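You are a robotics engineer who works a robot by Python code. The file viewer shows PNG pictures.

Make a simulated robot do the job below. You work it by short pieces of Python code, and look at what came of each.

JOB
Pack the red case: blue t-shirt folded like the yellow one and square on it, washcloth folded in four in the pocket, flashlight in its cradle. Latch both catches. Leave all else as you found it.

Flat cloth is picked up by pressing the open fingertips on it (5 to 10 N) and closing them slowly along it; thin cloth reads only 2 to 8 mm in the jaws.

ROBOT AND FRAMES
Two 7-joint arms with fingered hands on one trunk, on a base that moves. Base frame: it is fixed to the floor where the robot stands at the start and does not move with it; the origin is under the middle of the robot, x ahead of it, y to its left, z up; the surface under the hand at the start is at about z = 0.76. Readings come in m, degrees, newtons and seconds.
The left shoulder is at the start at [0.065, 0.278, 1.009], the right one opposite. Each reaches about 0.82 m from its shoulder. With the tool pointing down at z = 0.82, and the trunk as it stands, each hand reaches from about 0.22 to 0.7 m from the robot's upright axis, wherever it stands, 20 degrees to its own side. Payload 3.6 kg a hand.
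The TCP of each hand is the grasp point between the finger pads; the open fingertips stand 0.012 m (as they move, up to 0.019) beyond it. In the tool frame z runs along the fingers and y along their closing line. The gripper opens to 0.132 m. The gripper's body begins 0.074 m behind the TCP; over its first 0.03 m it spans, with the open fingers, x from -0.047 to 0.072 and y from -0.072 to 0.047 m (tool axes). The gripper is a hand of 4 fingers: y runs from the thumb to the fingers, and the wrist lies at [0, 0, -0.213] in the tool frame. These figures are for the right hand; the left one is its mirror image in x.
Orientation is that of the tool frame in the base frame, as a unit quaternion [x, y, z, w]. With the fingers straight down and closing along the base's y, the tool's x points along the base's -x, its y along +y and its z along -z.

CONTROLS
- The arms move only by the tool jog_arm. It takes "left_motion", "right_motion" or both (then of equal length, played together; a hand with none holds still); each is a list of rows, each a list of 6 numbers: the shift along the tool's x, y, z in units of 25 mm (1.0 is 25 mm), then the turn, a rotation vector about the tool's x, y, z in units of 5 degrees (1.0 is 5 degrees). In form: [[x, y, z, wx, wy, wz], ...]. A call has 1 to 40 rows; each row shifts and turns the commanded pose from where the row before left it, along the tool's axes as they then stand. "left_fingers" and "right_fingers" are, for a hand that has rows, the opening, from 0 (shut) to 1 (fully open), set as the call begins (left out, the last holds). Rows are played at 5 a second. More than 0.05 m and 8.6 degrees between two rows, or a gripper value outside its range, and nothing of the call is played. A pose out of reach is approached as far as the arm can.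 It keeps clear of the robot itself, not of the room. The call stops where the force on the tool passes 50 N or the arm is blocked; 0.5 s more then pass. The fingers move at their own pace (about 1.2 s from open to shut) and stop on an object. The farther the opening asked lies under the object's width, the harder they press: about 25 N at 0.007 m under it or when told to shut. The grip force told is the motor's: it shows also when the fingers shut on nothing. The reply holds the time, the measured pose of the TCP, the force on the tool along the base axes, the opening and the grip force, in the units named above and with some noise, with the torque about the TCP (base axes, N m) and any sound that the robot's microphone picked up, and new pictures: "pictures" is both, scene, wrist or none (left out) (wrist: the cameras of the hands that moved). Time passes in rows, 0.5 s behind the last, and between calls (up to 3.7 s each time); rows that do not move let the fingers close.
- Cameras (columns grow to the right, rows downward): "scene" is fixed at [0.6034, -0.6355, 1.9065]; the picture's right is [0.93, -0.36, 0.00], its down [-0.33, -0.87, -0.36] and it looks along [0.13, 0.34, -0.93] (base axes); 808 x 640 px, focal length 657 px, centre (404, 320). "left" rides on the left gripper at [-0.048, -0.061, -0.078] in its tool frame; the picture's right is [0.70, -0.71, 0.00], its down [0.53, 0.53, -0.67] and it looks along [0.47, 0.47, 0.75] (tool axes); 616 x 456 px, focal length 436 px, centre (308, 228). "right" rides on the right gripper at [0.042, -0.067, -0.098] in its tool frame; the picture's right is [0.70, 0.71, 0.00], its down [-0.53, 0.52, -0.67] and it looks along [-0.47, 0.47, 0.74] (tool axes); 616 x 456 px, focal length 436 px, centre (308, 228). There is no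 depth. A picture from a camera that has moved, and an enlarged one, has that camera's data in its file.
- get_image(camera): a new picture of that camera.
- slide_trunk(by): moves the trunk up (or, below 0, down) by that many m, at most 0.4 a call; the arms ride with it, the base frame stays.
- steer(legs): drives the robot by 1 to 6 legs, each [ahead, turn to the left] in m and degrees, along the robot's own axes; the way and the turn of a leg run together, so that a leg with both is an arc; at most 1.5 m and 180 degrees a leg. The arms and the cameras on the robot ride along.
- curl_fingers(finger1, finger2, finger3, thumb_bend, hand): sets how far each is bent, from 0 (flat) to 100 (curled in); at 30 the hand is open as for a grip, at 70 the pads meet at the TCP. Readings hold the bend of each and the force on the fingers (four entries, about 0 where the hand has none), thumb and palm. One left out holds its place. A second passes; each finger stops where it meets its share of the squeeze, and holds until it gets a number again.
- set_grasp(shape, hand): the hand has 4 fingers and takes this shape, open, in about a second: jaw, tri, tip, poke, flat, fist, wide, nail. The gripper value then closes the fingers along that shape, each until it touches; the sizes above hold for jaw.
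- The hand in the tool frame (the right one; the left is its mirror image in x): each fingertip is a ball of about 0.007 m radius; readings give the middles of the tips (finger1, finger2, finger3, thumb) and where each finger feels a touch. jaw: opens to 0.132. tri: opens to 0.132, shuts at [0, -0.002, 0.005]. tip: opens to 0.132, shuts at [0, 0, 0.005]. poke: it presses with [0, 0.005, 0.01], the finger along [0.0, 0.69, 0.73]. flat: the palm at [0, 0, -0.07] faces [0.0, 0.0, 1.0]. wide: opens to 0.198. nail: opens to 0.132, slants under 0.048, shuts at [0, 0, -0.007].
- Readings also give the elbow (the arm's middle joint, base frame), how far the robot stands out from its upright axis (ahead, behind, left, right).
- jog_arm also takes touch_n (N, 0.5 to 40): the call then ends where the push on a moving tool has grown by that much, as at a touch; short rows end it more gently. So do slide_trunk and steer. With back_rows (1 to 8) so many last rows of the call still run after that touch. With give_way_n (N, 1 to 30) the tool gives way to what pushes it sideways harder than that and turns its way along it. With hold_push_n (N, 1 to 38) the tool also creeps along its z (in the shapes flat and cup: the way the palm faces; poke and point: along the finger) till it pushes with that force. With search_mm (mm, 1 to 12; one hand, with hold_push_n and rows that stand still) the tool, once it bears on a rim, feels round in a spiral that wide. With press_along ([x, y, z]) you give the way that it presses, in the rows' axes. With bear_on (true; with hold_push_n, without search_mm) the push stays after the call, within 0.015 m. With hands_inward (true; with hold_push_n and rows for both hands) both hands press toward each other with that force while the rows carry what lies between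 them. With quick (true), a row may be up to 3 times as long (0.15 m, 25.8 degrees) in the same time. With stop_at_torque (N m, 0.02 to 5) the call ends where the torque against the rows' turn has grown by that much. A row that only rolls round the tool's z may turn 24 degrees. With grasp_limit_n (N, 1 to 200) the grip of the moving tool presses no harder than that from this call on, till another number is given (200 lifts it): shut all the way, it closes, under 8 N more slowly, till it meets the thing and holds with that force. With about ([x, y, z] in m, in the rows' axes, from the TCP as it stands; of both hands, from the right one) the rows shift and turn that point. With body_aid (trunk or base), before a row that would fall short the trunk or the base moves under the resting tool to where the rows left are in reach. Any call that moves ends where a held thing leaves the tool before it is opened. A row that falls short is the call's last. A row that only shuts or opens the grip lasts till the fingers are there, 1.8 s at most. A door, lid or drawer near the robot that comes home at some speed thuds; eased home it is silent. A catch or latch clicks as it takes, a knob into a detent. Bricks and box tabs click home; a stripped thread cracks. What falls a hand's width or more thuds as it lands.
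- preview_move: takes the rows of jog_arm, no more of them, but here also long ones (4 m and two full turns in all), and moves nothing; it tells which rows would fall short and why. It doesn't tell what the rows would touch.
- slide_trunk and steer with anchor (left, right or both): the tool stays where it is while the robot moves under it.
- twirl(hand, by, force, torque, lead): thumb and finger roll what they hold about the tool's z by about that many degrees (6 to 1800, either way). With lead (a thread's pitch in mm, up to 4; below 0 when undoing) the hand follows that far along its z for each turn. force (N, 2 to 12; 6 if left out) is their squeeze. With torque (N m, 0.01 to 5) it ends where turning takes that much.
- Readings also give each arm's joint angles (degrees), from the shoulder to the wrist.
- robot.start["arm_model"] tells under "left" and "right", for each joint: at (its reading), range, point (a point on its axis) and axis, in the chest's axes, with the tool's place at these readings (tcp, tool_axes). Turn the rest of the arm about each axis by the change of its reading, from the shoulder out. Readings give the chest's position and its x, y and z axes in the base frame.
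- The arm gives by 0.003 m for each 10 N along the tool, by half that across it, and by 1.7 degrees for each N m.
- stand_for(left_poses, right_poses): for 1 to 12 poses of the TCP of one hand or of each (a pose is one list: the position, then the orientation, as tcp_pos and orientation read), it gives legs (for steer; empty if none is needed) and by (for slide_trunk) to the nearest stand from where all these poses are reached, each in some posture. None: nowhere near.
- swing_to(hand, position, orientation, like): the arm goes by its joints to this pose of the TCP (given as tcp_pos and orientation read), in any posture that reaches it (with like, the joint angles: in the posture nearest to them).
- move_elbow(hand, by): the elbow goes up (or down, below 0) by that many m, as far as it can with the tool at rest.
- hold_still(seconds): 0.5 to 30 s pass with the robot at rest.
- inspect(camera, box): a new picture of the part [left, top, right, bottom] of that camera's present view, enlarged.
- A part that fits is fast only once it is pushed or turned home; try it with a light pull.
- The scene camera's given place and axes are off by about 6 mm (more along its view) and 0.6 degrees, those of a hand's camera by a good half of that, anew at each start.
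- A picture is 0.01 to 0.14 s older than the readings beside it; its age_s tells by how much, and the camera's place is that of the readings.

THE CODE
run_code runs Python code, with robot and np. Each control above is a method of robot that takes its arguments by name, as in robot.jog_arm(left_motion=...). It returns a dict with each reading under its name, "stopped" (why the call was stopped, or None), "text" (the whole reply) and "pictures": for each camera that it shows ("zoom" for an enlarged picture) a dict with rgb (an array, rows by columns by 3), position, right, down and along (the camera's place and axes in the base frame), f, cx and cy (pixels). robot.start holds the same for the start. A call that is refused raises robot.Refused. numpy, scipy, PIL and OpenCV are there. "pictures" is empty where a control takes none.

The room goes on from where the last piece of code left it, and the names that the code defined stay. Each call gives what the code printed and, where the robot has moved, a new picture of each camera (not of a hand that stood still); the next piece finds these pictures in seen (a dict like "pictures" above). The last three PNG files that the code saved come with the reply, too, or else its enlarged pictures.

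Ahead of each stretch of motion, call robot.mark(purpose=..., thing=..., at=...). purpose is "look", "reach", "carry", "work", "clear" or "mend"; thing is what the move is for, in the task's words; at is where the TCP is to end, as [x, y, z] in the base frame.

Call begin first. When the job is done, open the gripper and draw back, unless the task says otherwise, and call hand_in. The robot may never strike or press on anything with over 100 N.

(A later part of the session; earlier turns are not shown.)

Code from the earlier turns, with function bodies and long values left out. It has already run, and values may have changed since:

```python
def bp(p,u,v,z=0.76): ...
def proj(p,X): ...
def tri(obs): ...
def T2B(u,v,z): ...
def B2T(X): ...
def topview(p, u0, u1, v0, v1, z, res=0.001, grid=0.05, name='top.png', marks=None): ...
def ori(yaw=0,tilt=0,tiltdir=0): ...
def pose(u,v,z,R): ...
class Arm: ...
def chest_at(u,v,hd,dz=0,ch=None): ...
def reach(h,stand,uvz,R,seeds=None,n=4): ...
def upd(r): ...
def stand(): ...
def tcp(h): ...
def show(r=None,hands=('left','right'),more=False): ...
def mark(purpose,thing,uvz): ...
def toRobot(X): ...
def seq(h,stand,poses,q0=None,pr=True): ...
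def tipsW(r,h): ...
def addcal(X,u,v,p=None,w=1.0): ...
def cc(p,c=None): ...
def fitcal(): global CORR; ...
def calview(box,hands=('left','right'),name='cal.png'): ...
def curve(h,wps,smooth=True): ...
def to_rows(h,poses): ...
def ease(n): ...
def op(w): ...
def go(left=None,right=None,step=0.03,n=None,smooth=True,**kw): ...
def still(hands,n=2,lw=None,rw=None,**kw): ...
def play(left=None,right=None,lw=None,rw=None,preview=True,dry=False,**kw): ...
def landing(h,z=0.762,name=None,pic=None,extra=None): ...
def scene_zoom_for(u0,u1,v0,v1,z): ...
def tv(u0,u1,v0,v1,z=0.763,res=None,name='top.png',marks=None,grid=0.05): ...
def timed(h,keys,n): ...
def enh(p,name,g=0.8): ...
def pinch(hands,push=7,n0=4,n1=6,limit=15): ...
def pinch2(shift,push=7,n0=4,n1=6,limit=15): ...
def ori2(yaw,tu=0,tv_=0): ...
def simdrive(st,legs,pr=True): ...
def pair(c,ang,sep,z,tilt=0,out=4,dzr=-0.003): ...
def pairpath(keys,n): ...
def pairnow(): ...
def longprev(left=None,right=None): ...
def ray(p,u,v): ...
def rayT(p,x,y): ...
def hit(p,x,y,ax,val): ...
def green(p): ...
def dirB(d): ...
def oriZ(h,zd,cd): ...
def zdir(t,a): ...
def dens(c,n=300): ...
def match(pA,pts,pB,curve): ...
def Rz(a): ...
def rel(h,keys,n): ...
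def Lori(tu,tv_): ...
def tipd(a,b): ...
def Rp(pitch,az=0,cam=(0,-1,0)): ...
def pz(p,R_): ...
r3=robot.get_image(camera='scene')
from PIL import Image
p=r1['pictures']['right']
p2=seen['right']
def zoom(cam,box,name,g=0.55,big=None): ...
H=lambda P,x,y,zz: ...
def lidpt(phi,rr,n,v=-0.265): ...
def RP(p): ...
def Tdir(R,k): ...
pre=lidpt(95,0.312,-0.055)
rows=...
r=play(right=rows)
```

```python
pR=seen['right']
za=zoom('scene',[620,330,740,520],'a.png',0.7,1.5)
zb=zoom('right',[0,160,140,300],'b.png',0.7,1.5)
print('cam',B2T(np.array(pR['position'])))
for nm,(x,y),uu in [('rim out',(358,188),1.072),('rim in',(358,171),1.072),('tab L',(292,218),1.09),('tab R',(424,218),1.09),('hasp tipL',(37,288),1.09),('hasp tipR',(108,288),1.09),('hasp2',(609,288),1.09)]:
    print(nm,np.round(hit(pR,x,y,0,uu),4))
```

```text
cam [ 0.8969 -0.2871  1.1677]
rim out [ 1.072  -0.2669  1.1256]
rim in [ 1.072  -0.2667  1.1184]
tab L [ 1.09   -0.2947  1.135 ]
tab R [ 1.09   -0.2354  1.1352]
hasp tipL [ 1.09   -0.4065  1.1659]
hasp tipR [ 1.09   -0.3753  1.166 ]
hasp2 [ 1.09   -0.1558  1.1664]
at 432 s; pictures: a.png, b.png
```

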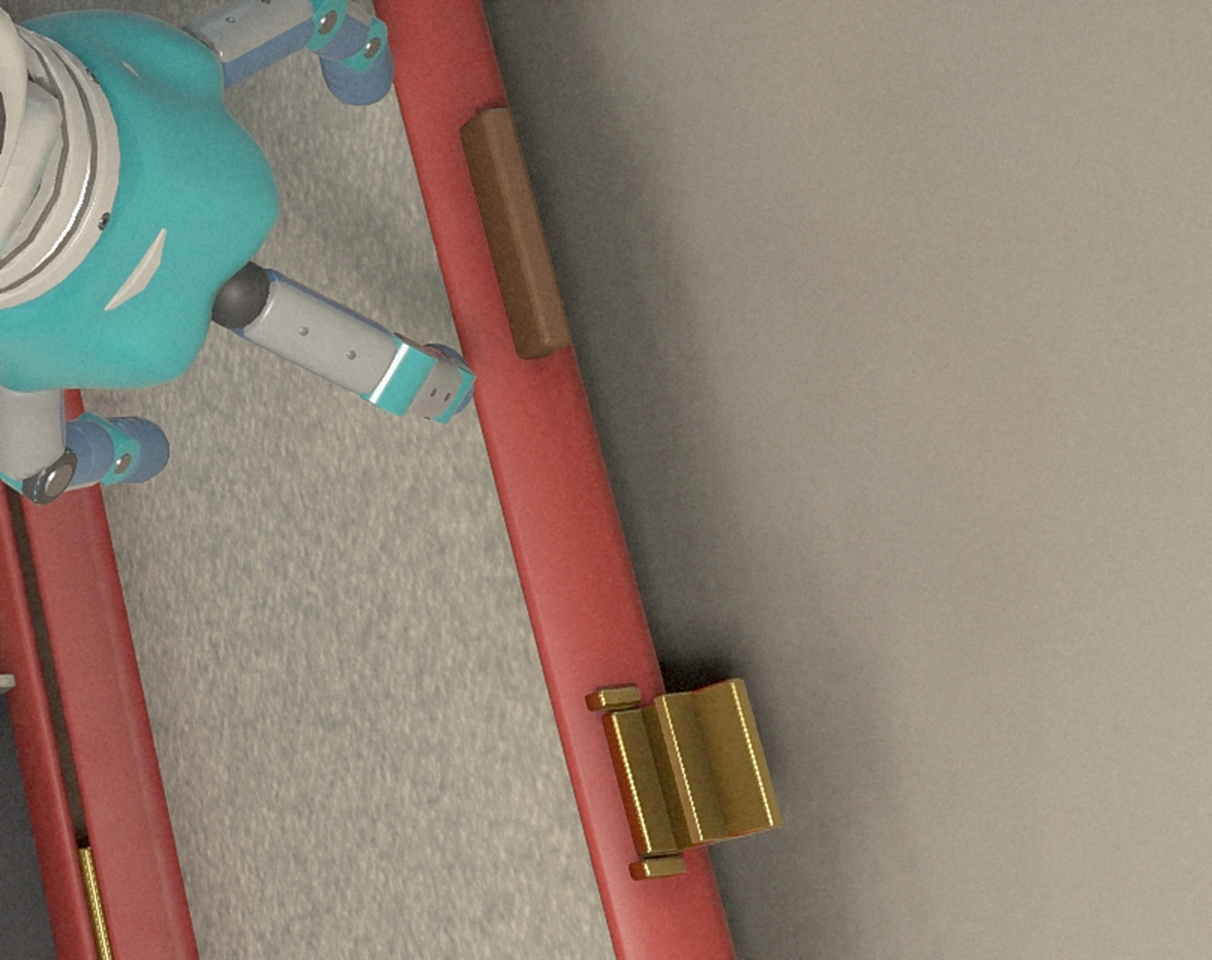

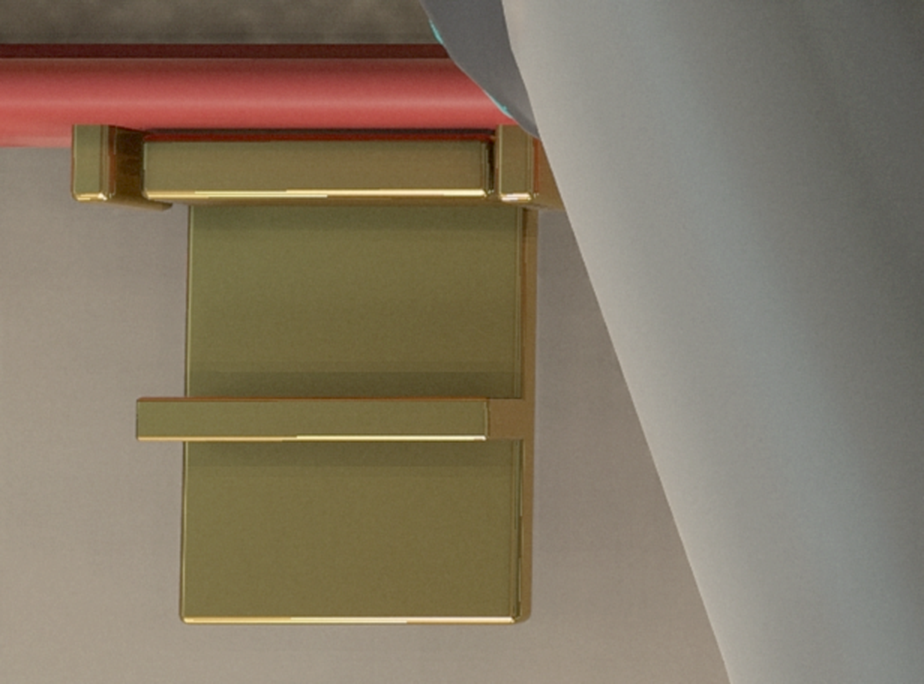

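```python
def T3(*obs):
    X,e=tri(list(obs)); return np.round(B2T(X),4),np.round(e,4)
s=1.5
print('tab -v outer near',T3((za,529/s,356/s),(pR,292,217)))
print('tab +v outer near',T3((za,478/s,112/s),(pR,424,217)))
print('hasp tip -v',T3((za,771/s,826/s),(zb,182/s,621/s)))
print('hasp tip +v',T3((za,733/s,681/s),(zb,518/s,621/s)))
print('hook -v',T3((za,696/s,842/s),(zb,137/s,439/s)))
print('hook +v',T3((za,660/s,697/s),(zb,487/s,439/s)))
print('block -v',T3((za,645/s,853/s),(zb,144/s,195/s)))
print('block +v',T3((za,611/s,713/s),(zb,490/s,195/s)))
print('lug -v',T3((za,641/s,878/s),(zb,73/s,198/s)))
for zz in (1.125,1.128,1.133):
    print(zz,'rim edge',np.round(hit(za,490/s,455/s,2,zz),4),'top edge',np.round(hit(za,598/s,440/s,2,zz),4),'tab back',np.round(hit(za,565/s,345/s,2,zz+0.01),4))
for uu in (1.066,1.072,1.10): print(uu,np.round(hit(pR,250,188,0,uu),4),np.round(hit(zb,30/s,147/s,0,uu),4),np.round(hit(zb,30/s,58/s,0,uu),4),np.round(hit(zb,30/s,44/s,0,uu),4))
```

```text
tab -v outer near (array([ 1.0866, -0.2957,  1.1348]), array([0.0012, 0.0012]))
tab +v outer near (array([ 1.0897, -0.2355,  1.1348]), array([0., 0.]))
hasp tip -v (array([ 1.0985, -0.4118,  1.1654]), array([0.0001, 0.0001]))
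hasp tip +v (array([ 1.099 , -0.3805,  1.1655]), array([0.0001, 0.0001]))
hook -v (array([ 1.089 , -0.4119,  1.149 ]), array([0.0005, 0.0005]))
hook +v (array([ 1.0895, -0.3802,  1.1491]), array([0.0003, 0.0003]))
block -v (array([ 1.0866, -0.4117,  1.127 ]), array([0.0004, 0.0004]))
block +v (array([ 1.0871, -0.3802,  1.1271]), array([0.0002, 0.0002]))
lug -v (array([ 1.0842, -0.4168,  1.1277]), array([0.0007, 0.0007]))
1.125 rim edge [ 1.0752 -0.3176  1.125 ] top edge [ 1.1019 -0.3169  1.125 ] tab back [ 1.0956 -0.2953  1.135 ]
1.128 rim edge [ 1.0739 -0.3181  1.128 ] top edge [ 1.1005 -0.3174  1.128 ] tab back [ 1.0942 -0.296   1.138 ]
1.133 rim edge [ 1.0719 -0.319   1.133 ] top edge [ 1.0982 -0.3184  1.133 ] tab back [ 1.092 -0.297  1.143]
1.066 [ 1.066  -0.3104  1.127 ] [ 1.066  -0.4074  1.1276] [ 1.066  -0.4081  1.1201] [ 1.066  -0.4082  1.1189]
1.072 [ 1.072  -0.3113  1.1255] [ 1.072  -0.4116  1.1261] [ 1.072  -0.4124  1.1184] [ 1.072  -0.4125  1.1172]
1.1 [ 1.1    -0.3151  1.1188] [ 1.1    -0.4315  1.1195] [ 1.1    -0.4324  1.1105] [ 1.1    -0.4326  1.1091]
at 432 s; pictures: none, as the robot has not moved
```

```python
zc=zoom('scene',[530,330,620,560],'a.png',0.7,1.5)
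zd=zoom('scene',[350,320,430,440],'b.png',0.7,1.5)
ze=zoom('left',[180,160,310,330],'c.png',0.6,2)
```

```text
at 432 s; pictures: a.png, b.png, c.png
```

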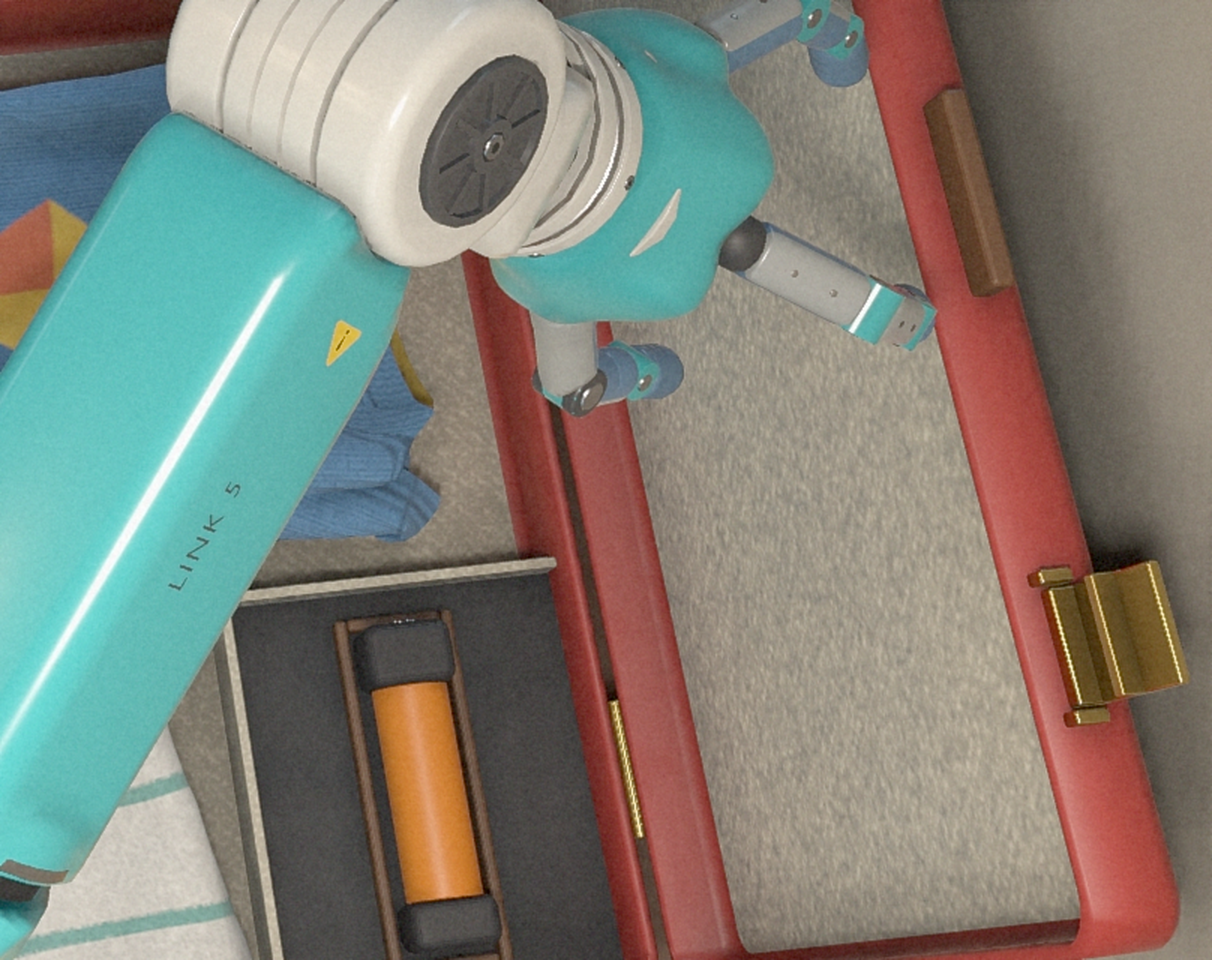

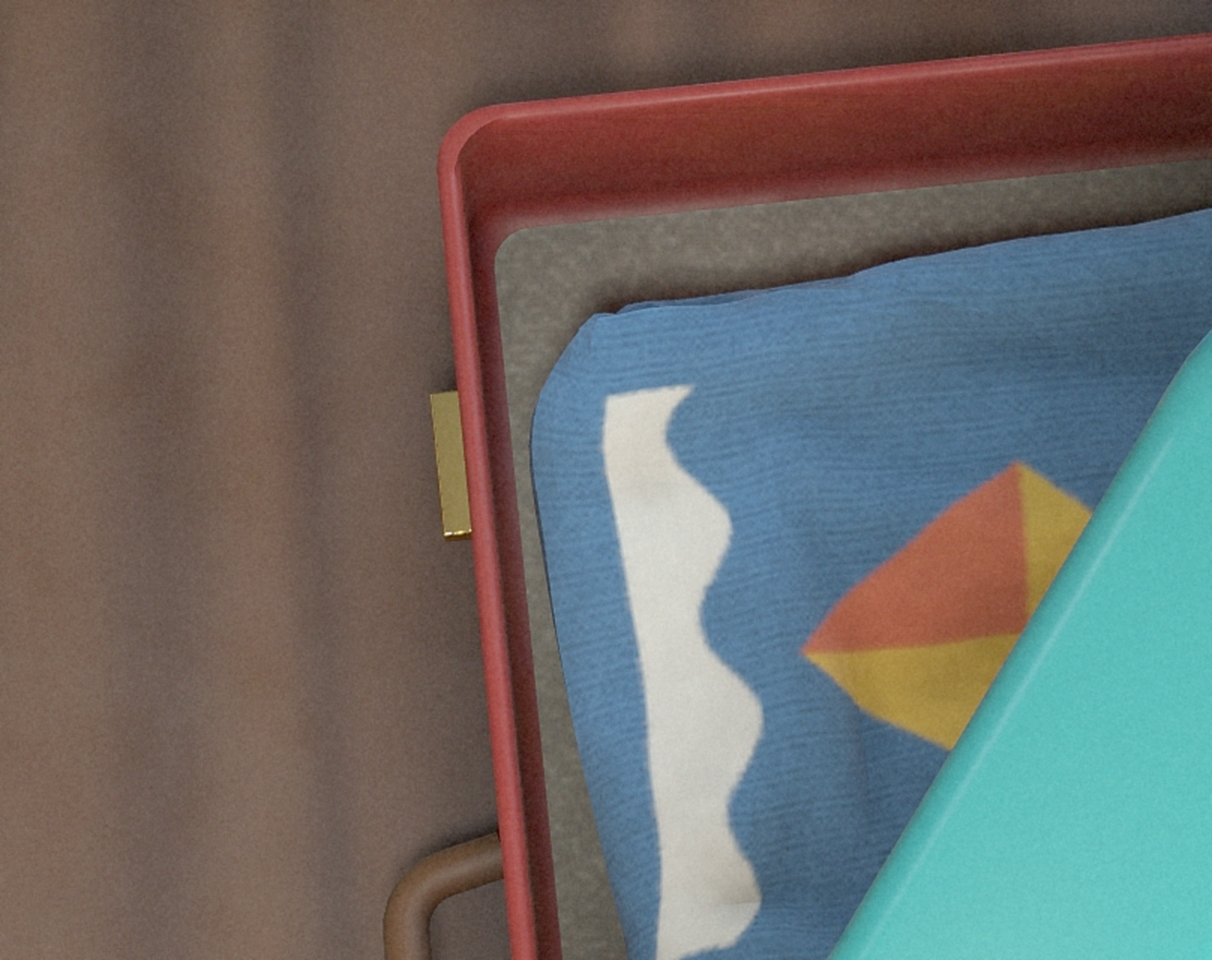

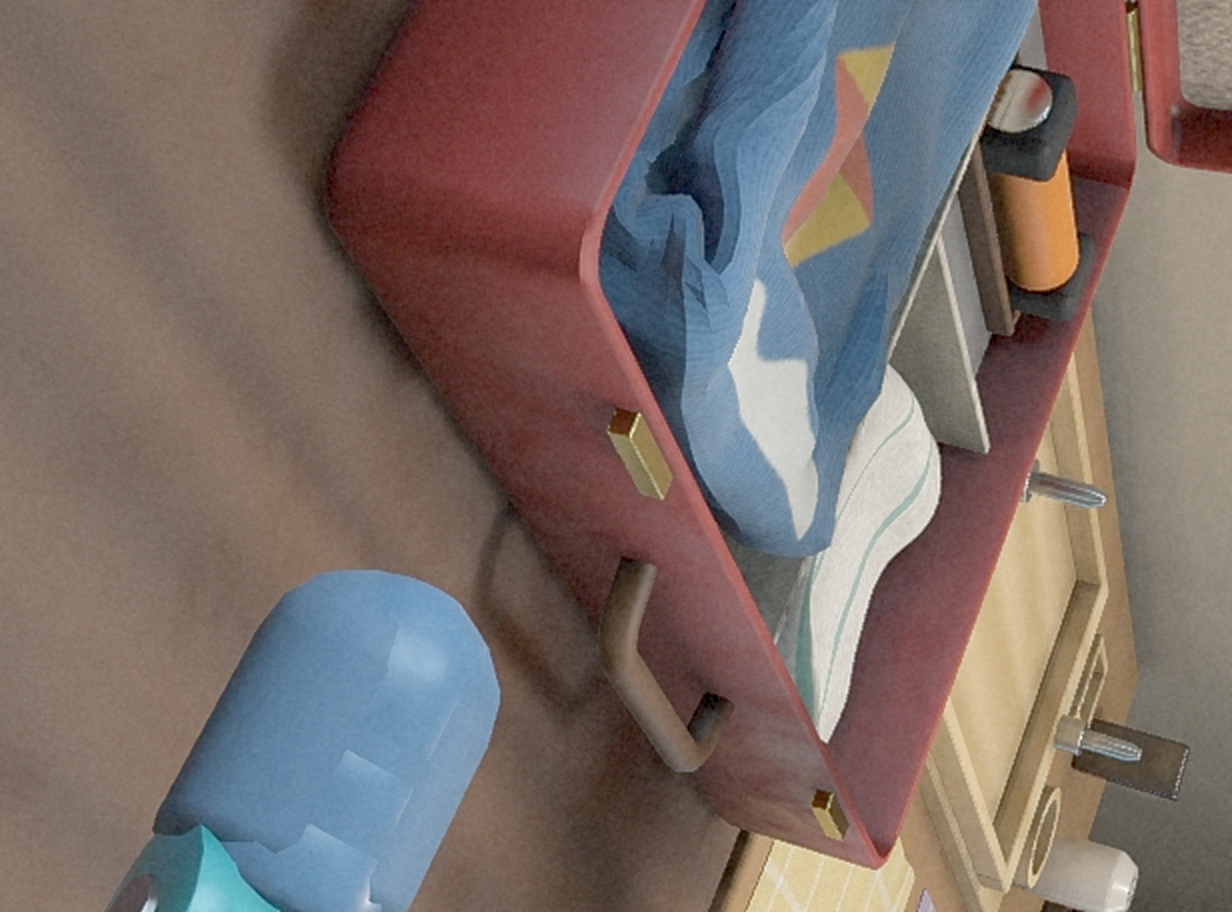

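```python
zw=zoom('left',[262,220,322,305],'a.png',0.9,2)
zx=zoom('scene',[400,490,510,595],'b.png',0.9,1.4)
s3=cc(r3['pictures']['scene'])
Image.fromarray(s3['rgb'][470:590,380:510]).resize((1040,960),Image.BICUBIC).save('c.png')
print(B2T(np.array(zw['position'])))
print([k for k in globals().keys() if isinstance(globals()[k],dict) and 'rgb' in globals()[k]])
```

```text
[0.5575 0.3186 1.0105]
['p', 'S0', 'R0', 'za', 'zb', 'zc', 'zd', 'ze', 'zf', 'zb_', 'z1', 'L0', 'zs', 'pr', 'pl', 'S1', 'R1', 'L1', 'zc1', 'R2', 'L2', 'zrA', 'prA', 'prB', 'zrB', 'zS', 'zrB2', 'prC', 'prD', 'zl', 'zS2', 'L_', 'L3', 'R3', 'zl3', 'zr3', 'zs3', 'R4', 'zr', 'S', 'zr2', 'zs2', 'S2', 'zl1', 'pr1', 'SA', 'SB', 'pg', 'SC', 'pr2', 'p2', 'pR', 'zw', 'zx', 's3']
at 432 s; pictures: a.png, b.png, c.png
```

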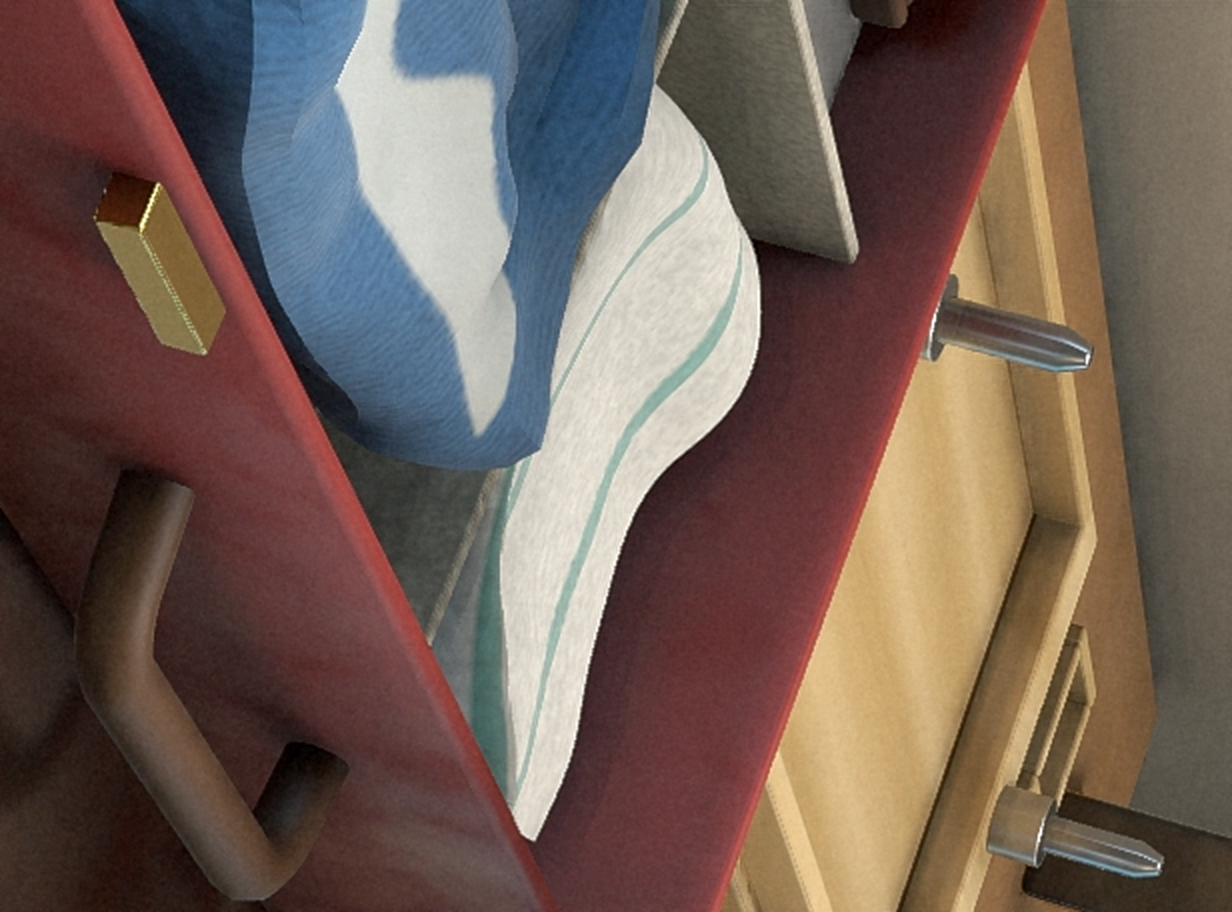

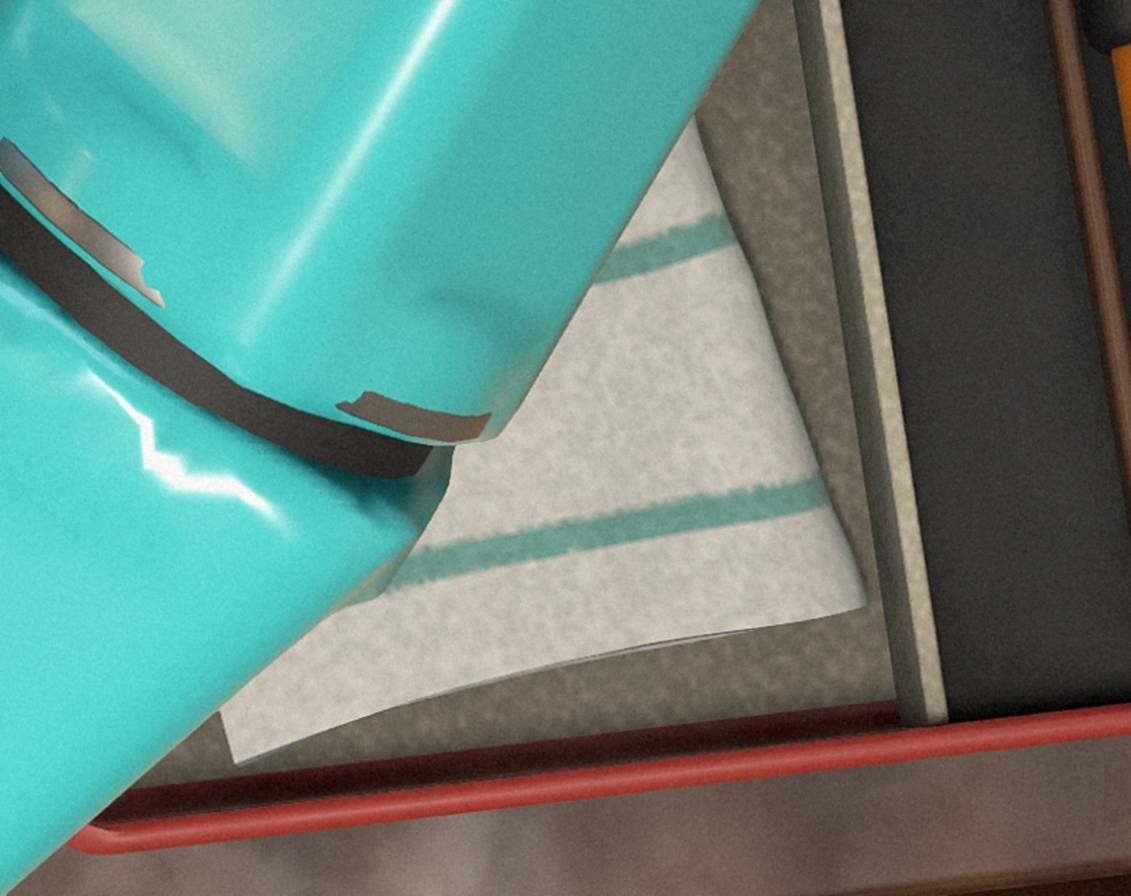

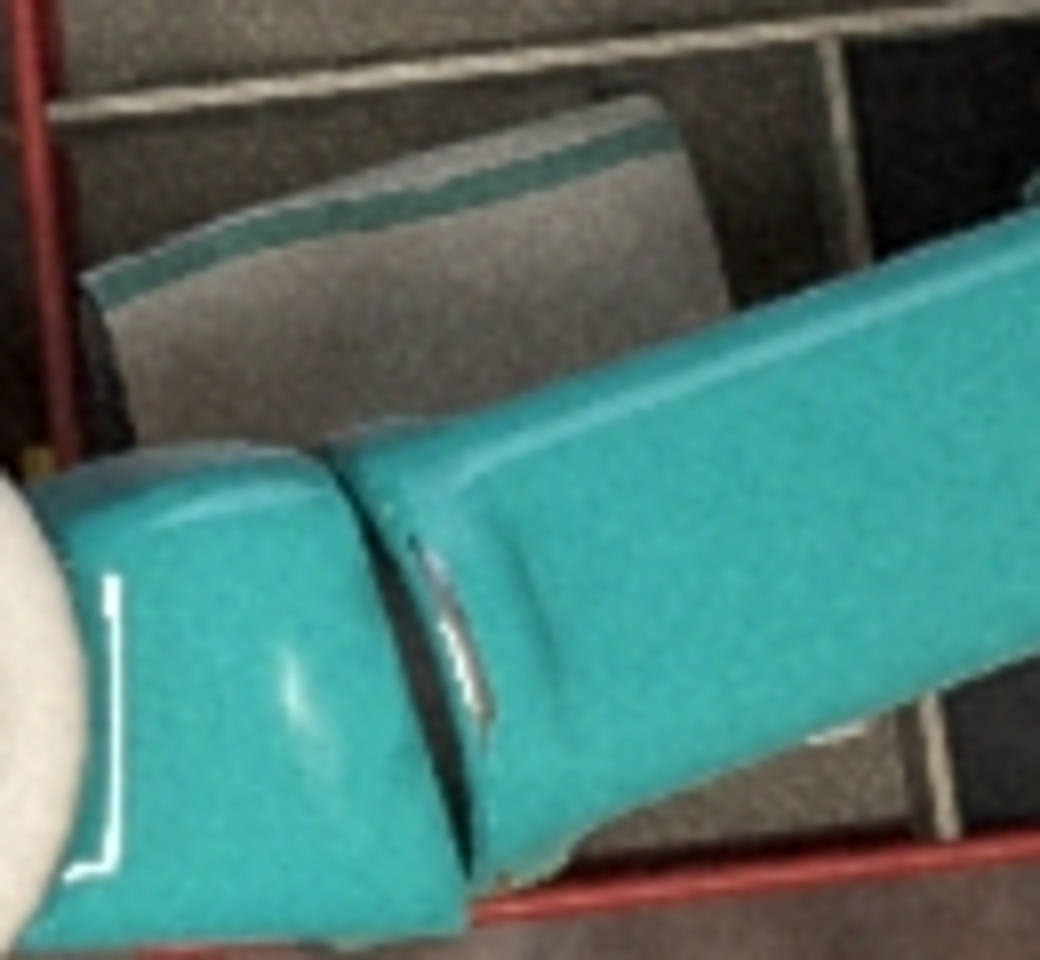

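```python
def on_line(camL,pxL,sL,camS,A,B,sS):
    # point on left ray that projects onto scene line A-B
    best=None
    for vv in np.arange(-0.48,-0.28,0.0005):
        X=hit(camL,pxL[0]/sL,pxL[1]/sL,1,vv)
        q=np.array(proj(camS,T2B(*X)))*sS
        d=np.array(B,float)-np.array(A,float); d/=np.linalg.norm(d)
        e=abs((q-np.array(A))@np.array([-d[1],d[0]]))
        if best is None or e<best[0]: best=(e,X)
    return np.round(best[1],4)
print('stripe 3');  
for q in [(521,790),(560,620),(600,495),(630,435),(690,365),(725,310),(740,260),(742,235)]: print(q,on_line(zw,q,2,zx,(400,573),(825,492),1.4))
print('stripe 2')
for q in [(505,540),(555,395),(620,280),(690,200),(705,160)]: print(q,on_line(zw,q,2,zx,(600,270),(730,228),1.4))
print('far edge')
for q in [(533,838),(590,665),(640,505),(700,440),(755,360),(760,290)]: print(q,on_line(zw,q,2,zx,(400,705),(865,605),1.4))
print('divider top', T3((zw,850/2,255/2),(zx,935/1.4,715/1.4)))
print('keeper', T3((ze,630/2,432/2),(zd,431/1.5,395/1.5)), T3((ze,662/2,497/2),(zd,444/1.5,535/1.5)))
print('rim corner', T3((ze,588/2,275/2),(zd,455/1.5,135/1.5)))
print('pin', T3((p,415,318),(zc,614/1.5,702/1.5)),T3((p2,420,351),(zc,614/1.5,702/1.5)), T3((ze,1137/2,92/2),(zc,639/1.5,836/1.5)))
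for zz in (0.815,0.825): print('front wall outer',np.round(hit(zd,478/1.5,640/1.5,2,zz),4),'inner',np.round(hit(zd,498/1.5,640/1.5,2,zz),4))
```

```text
stripe 3
(521, 790) [ 0.7805 -0.436   0.7923]
(560, 620) [ 0.8113 -0.434   0.7887]
(600, 495) [ 0.835  -0.4325  0.7879]
(630, 435) [ 0.8471 -0.4315  0.7895]
(690, 365) [ 0.8625 -0.4305  0.7957]
(725, 310) [ 0.8743 -0.43    0.7984]
(740, 260) [ 0.8842 -0.4295  0.7979]
(742, 235) [ 0.8889 -0.429   0.7967]
stripe 2
(505, 540) [ 0.8082 -0.3925  0.7871]
(555, 395) [ 0.8338 -0.388   0.7875]
(620, 280) [ 0.8554 -0.384   0.7922]
(690, 200) [ 0.8718 -0.3815  0.7995]
(705, 160) [ 0.879 -0.38   0.8  ]
far edge
(533, 838) [ 0.7795 -0.459   0.7908]
(590, 665) [ 0.8122 -0.4565  0.7903]
(640, 505) [ 0.8429 -0.4535  0.7895]
(700, 440) [ 0.8577 -0.4525  0.7961]
(755, 360) [ 0.875  -0.451   0.8011]
(760, 290) [ 0.8883 -0.45    0.7976]
divider top (array([ 0.9038, -0.4684,  0.8066]), array([0.0037, 0.0037]))
keeper (array([ 0.7323, -0.1189,  0.8218]), array([0.0034, 0.0034])) (array([ 0.732 , -0.1504,  0.8218]), array([0.0031, 0.0031]))
rim corner (array([ 0.741 , -0.062 ,  0.8249]), array([0.0013, 0.0013]))
pin (array([ 1.0435, -0.3701,  0.8158]), array([0.0014, 0.0014])) (array([ 1.0432, -0.3704,  0.817 ]), array([0.0012, 0.0012])) (array([ 1.0428, -0.4198,  0.8275]), array([0.0033, 0.0033]))
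front wall outer [ 0.734  -0.1734  0.815 ] inner [ 0.7382 -0.1738  0.815 ]
front wall outer [ 0.7341 -0.176   0.825 ] inner [ 0.7383 -0.1765  0.825 ]
at 432 s; pictures: none, as the robot has not moved
```

```python
HU,HZ=1.043,0.817
def fromU(uU,zU,p_,a=0.0364,v=-0.2655):
    c,s_=np.cos(np.radians(p_)),np.sin(np.radians(p_))
    return np.array([uU-a*s_-0.005*c,v,zU-a*c+0.005*s_])
rows=[(fromU(*q,50),RP(50)) for q in [(1.064,1.159),(1.083,1.154),(1.099,1.148),(1.110,1.139),(1.115,1.129),(1.117,1.121),(1.117,1.115)]]
r=play(right=rows)
show(r,('right',),more=True)
print(np.round([B2T(t) for t in tipsW(r,'right')],4))
za=zoom('scene',[590,300,740,450],'a.png',0.7,1.3)
```

```text
t 434.0 stopped None stand [ 0.262 -0.116 17.4  ] chest [0.2313, -0.1782, 1.1691] [0.9987, 0.0461, -0.0229]
  right [ 1.0855 -0.2648  1.0939] z [ 0.64  0.01 -0.77] yaw -37.5 F [-0.  -0.2  0.9] w 0.0892 g 0.1 q [82.9, 45.9, -54.7, 48.1, 57.0, -69.5, -8.3]
     bend [43.0, 43.0, 43.0, 43.0] ff [0.0, 0.0, 0.1, 0.0, 0.0, 0.0] tips [[0.0511, 0.0005, 0.0047], [0.0003, 0.0517, 0.0055], [-0.0516, 0.0001, 0.005], [-0.0003, -0.0504, 0.0055]] elbow [ 0.7   -0.405  1.2  ]
    right joints allow a turn about the tool's z of [190.0, -160.0]
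[[ 1.0611 -0.2282  1.0676]
 [ 1.1168 -0.2281  1.1133]
 [ 1.1168 -0.3013  1.1133]
 [ 1.062  -0.3005  1.0667]]
at 434 s; pictures: scene, right, a.png
```

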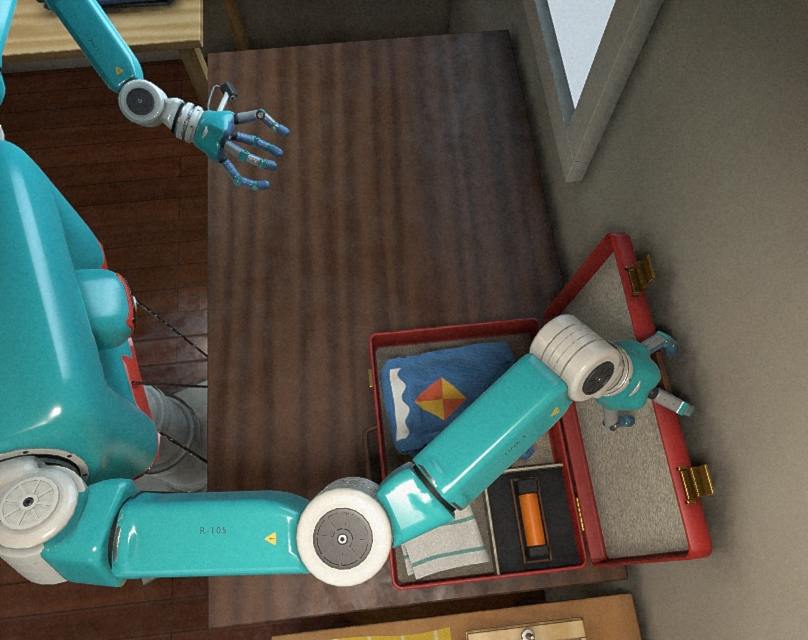

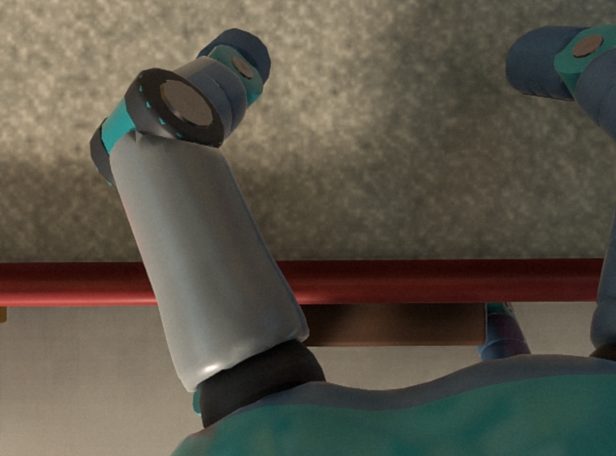

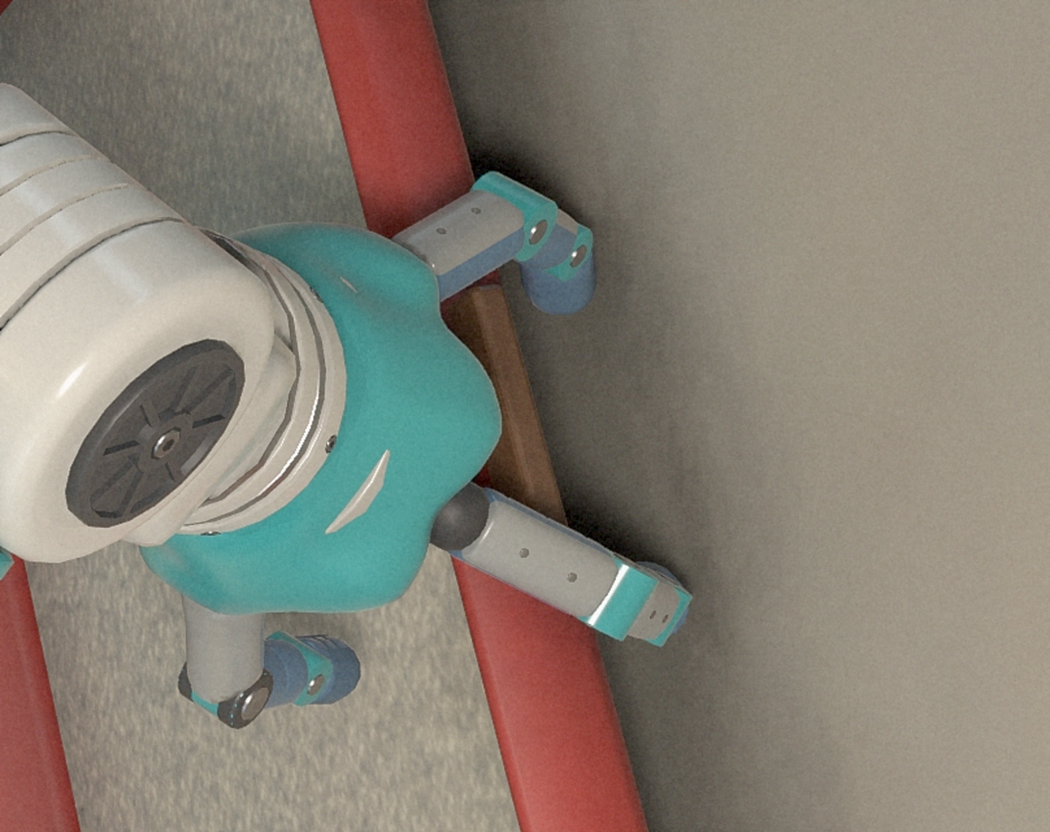

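```python
mark('work','lid of the red case',lidpt(0,0.30,0.03))
n=18
rows=[]
for i in range(1,n+1):
    t=i/n; s_=0.5*(1-np.cos(np.pi*t))*0.6+0.4*t
    phi=96.1+(48-96.1)*s_
    rr=np.interp(phi,[48,70,90,96.1],[0.279,0.276,0.276,0.279])
    rows.append((lidpt(phi,rr,0.013,v=-0.2655),RP(np.interp(phi,[48,70,96.1],[49,52,50]))))
r=play(right=rows)
show(r,('right',),more=True); print(r['right_torque'])
zl=zoom('left',[220,20,560,320],'b.png',0.7,1.8)
```

```text
t 438.1 stopped None stand [ 0.262 -0.116 17.4  ] chest [0.2309, -0.1783, 1.1739] [0.9987, 0.046, -0.0214]
  right [ 0.8653 -0.2661  1.0335] z [ 0.66 -0.   -0.75] yaw -37.0 F [-0.7 -0.5 -0.4] w 0.089 g 0.2 q [63.8, 69.3, -54.5, 119.6, 49.3, -86.9, 35.0]
     bend [43.0, 43.0, 43.0, 44.0] ff [0.0, 0.0, 0.0, 0.0, 1.0, 0.0] tips [[0.0511, 0.0005, 0.0047], [0.0003, 0.0517, 0.0055], [-0.0516, 0.0001, 0.005], [0.0, -0.0506, 0.0063]] elbow [ 0.647 -0.544  1.175]
    right_touch [None, None, None, [-0.0047, -0.0519, -0.0249]]
    right joints allow a turn about the tool's z of [180.0, -220.0]
[0.05, -0.01, 0.0]
at 438 s; pictures: scene, right, b.png
```

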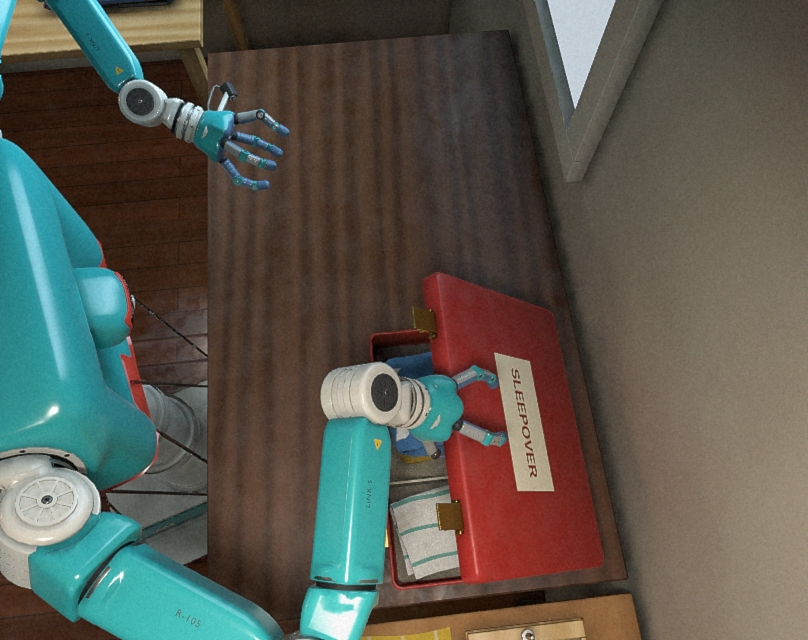

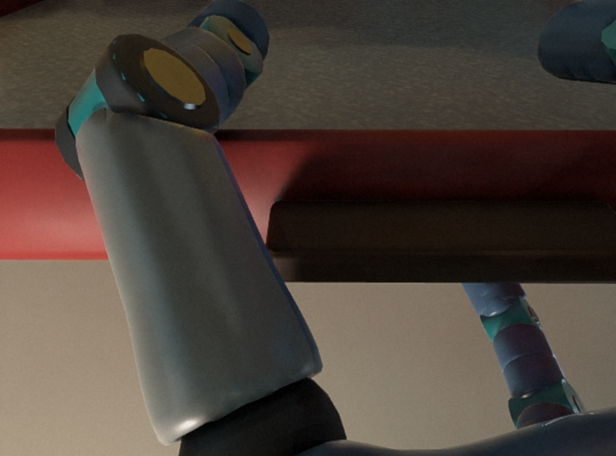

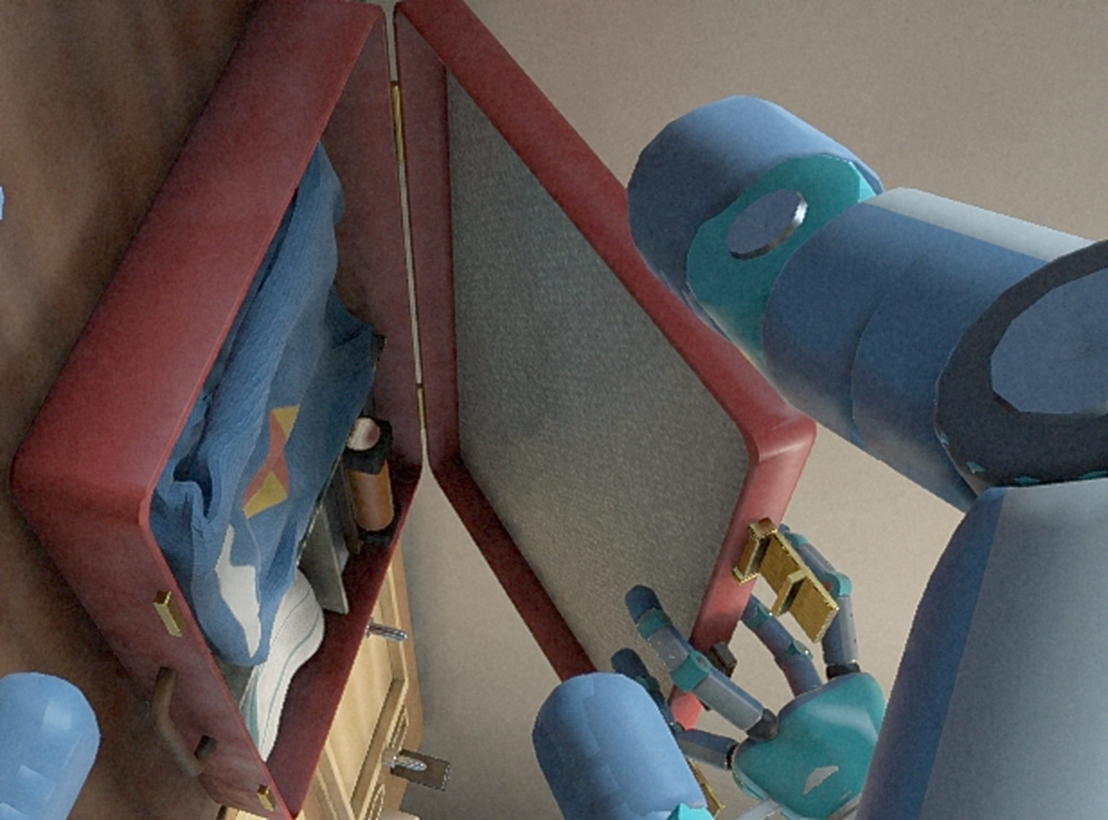

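```python
from scipy.spatial.transform import Rotation as Rot
def toolpt(r,h,q):
    return B2T(np.array(r[h+'_tcp_pos'])+Rot.from_quat(r[h+'_orientation']).apply(q))
def polar(X): 
    d=np.array([X[0]-HU,X[2]-HZ]); return round(float(np.linalg.norm(d)),4), round(float(np.degrees(np.arctan2(d[1],-d[0]))),1)
X=toolpt(r,'right',[-0.0047,-0.0519,-0.0249]); print(X,polar(X))
pR=seen['right']; sc=cc(seen['scene'])
for y in (130,142,200,250,259,282):
    print(y,[ (np.round(hit(pR,330,y,0,uu)[[0,2]],4),polar(hit(pR,330,y,0,uu))) for uu in (0.815,0.825,0.835)])
za=zoom('scene',[400,470,500,600],'a.png',0.7,1.3)
```

```text
[ 0.8237 -0.3061  1.0304] (0.306, 44.2)
130 [(array([0.815 , 1.0332]), (0.3142, 43.5)), (array([0.825 , 1.0296]), (0.3045, 44.3)), (array([0.835 , 1.0261]), (0.2949, 45.1))]
142 [(array([0.815, 1.035]), (0.3154, 43.7)), (array([0.825 , 1.0317]), (0.306, 44.6)), (array([0.835 , 1.0284]), (0.2966, 45.5))]
200 [(array([0.815 , 1.0434]), (0.3213, 44.8)), (array([0.825 , 1.0415]), (0.3129, 45.8)), (array([0.835 , 1.0396]), (0.3046, 46.9))]
250 [(array([0.815 , 1.0504]), (0.3263, 45.7)), (array([0.825 , 1.0496]), (0.3188, 46.9)), (array([0.835 , 1.0489]), (0.3115, 48.1))]
259 [(array([0.815 , 1.0516]), (0.3271, 45.8)), (array([0.825 , 1.0511]), (0.3199, 47.0)), (array([0.835 , 1.0506]), (0.3128, 48.3))]
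282 [(array([0.815 , 1.0548]), (0.3294, 46.2)), (array([0.825 , 1.0548]), (0.3226, 47.5)), (array([0.835 , 1.0548]), (0.3159, 48.8))]
at 438 s; pictures: a.png
```

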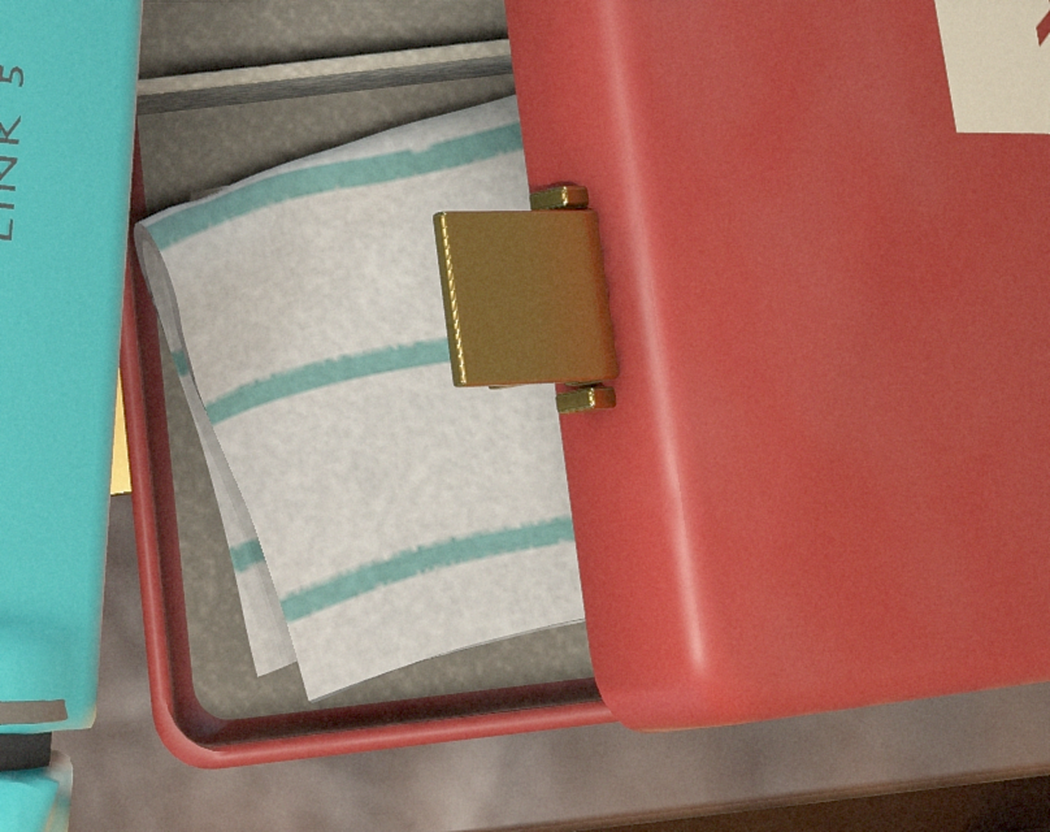

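```python
for zz in (0.78,0.80,0.815): print('corner',np.round(hit(za,137/1.3,225/1.3,2,zz),4),'rim inner',np.round(hit(za,143/1.3,330/1.3,2,0.817),4),'outer',np.round(hit(za,131/1.3,490/1.3,2,0.817),4))
from PIL import ImageDraw
zw2=robot.inspect(camera='left',box=[255,250,305,305])['pictures']['zoom']
im=Image.fromarray((np.clip((zw2['rgb']/255.)**0.8,0,1)*255).astype('uint8')).resize((1232,912),Image.LANCZOS)
d=ImageDraw.Draw(im)
for zz in (0.795,0.805,0.815,0.825):
    X=hit(za,137/1.3,225/1.3,2,zz-0.008); X[2]=zz
    q=np.array(proj(zw2,T2B(*X)))*2; d.ellipse([q[0]-4,q[1]-4,q[0]+4,q[1]+4],outline=(255,255,0)); d.text((q[0]+6,q[1]),'%.3f'%zz,fill=(0,0,255))
for vv in (-0.25,-0.30,-0.35,-0.40,-0.45):
    q=np.array(proj(zw2,T2B(0.738,vv,0.825)))*2; d.ellipse([q[0]-3,q[1]-3,q[0]+3,q[1]+3],outline=(0,255,0))
im.save('b.png')
zs=zoom('scene',[380,495,410,520],'a.png',0.7,1.0)
```

```text
corner [ 0.7419 -0.345   0.78  ] rim inner [ 0.7409 -0.374   0.817 ] outer [ 0.7341 -0.4111  0.817 ]
corner [ 0.742 -0.347  0.8  ] rim inner [ 0.7409 -0.374   0.817 ] outer [ 0.7341 -0.4111  0.817 ]
corner [ 0.7421 -0.3486  0.815 ] rim inner [ 0.7409 -0.374   0.817 ] outer [ 0.7341 -0.4111  0.817 ]
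at 438 s; pictures: b.png, a.png
```

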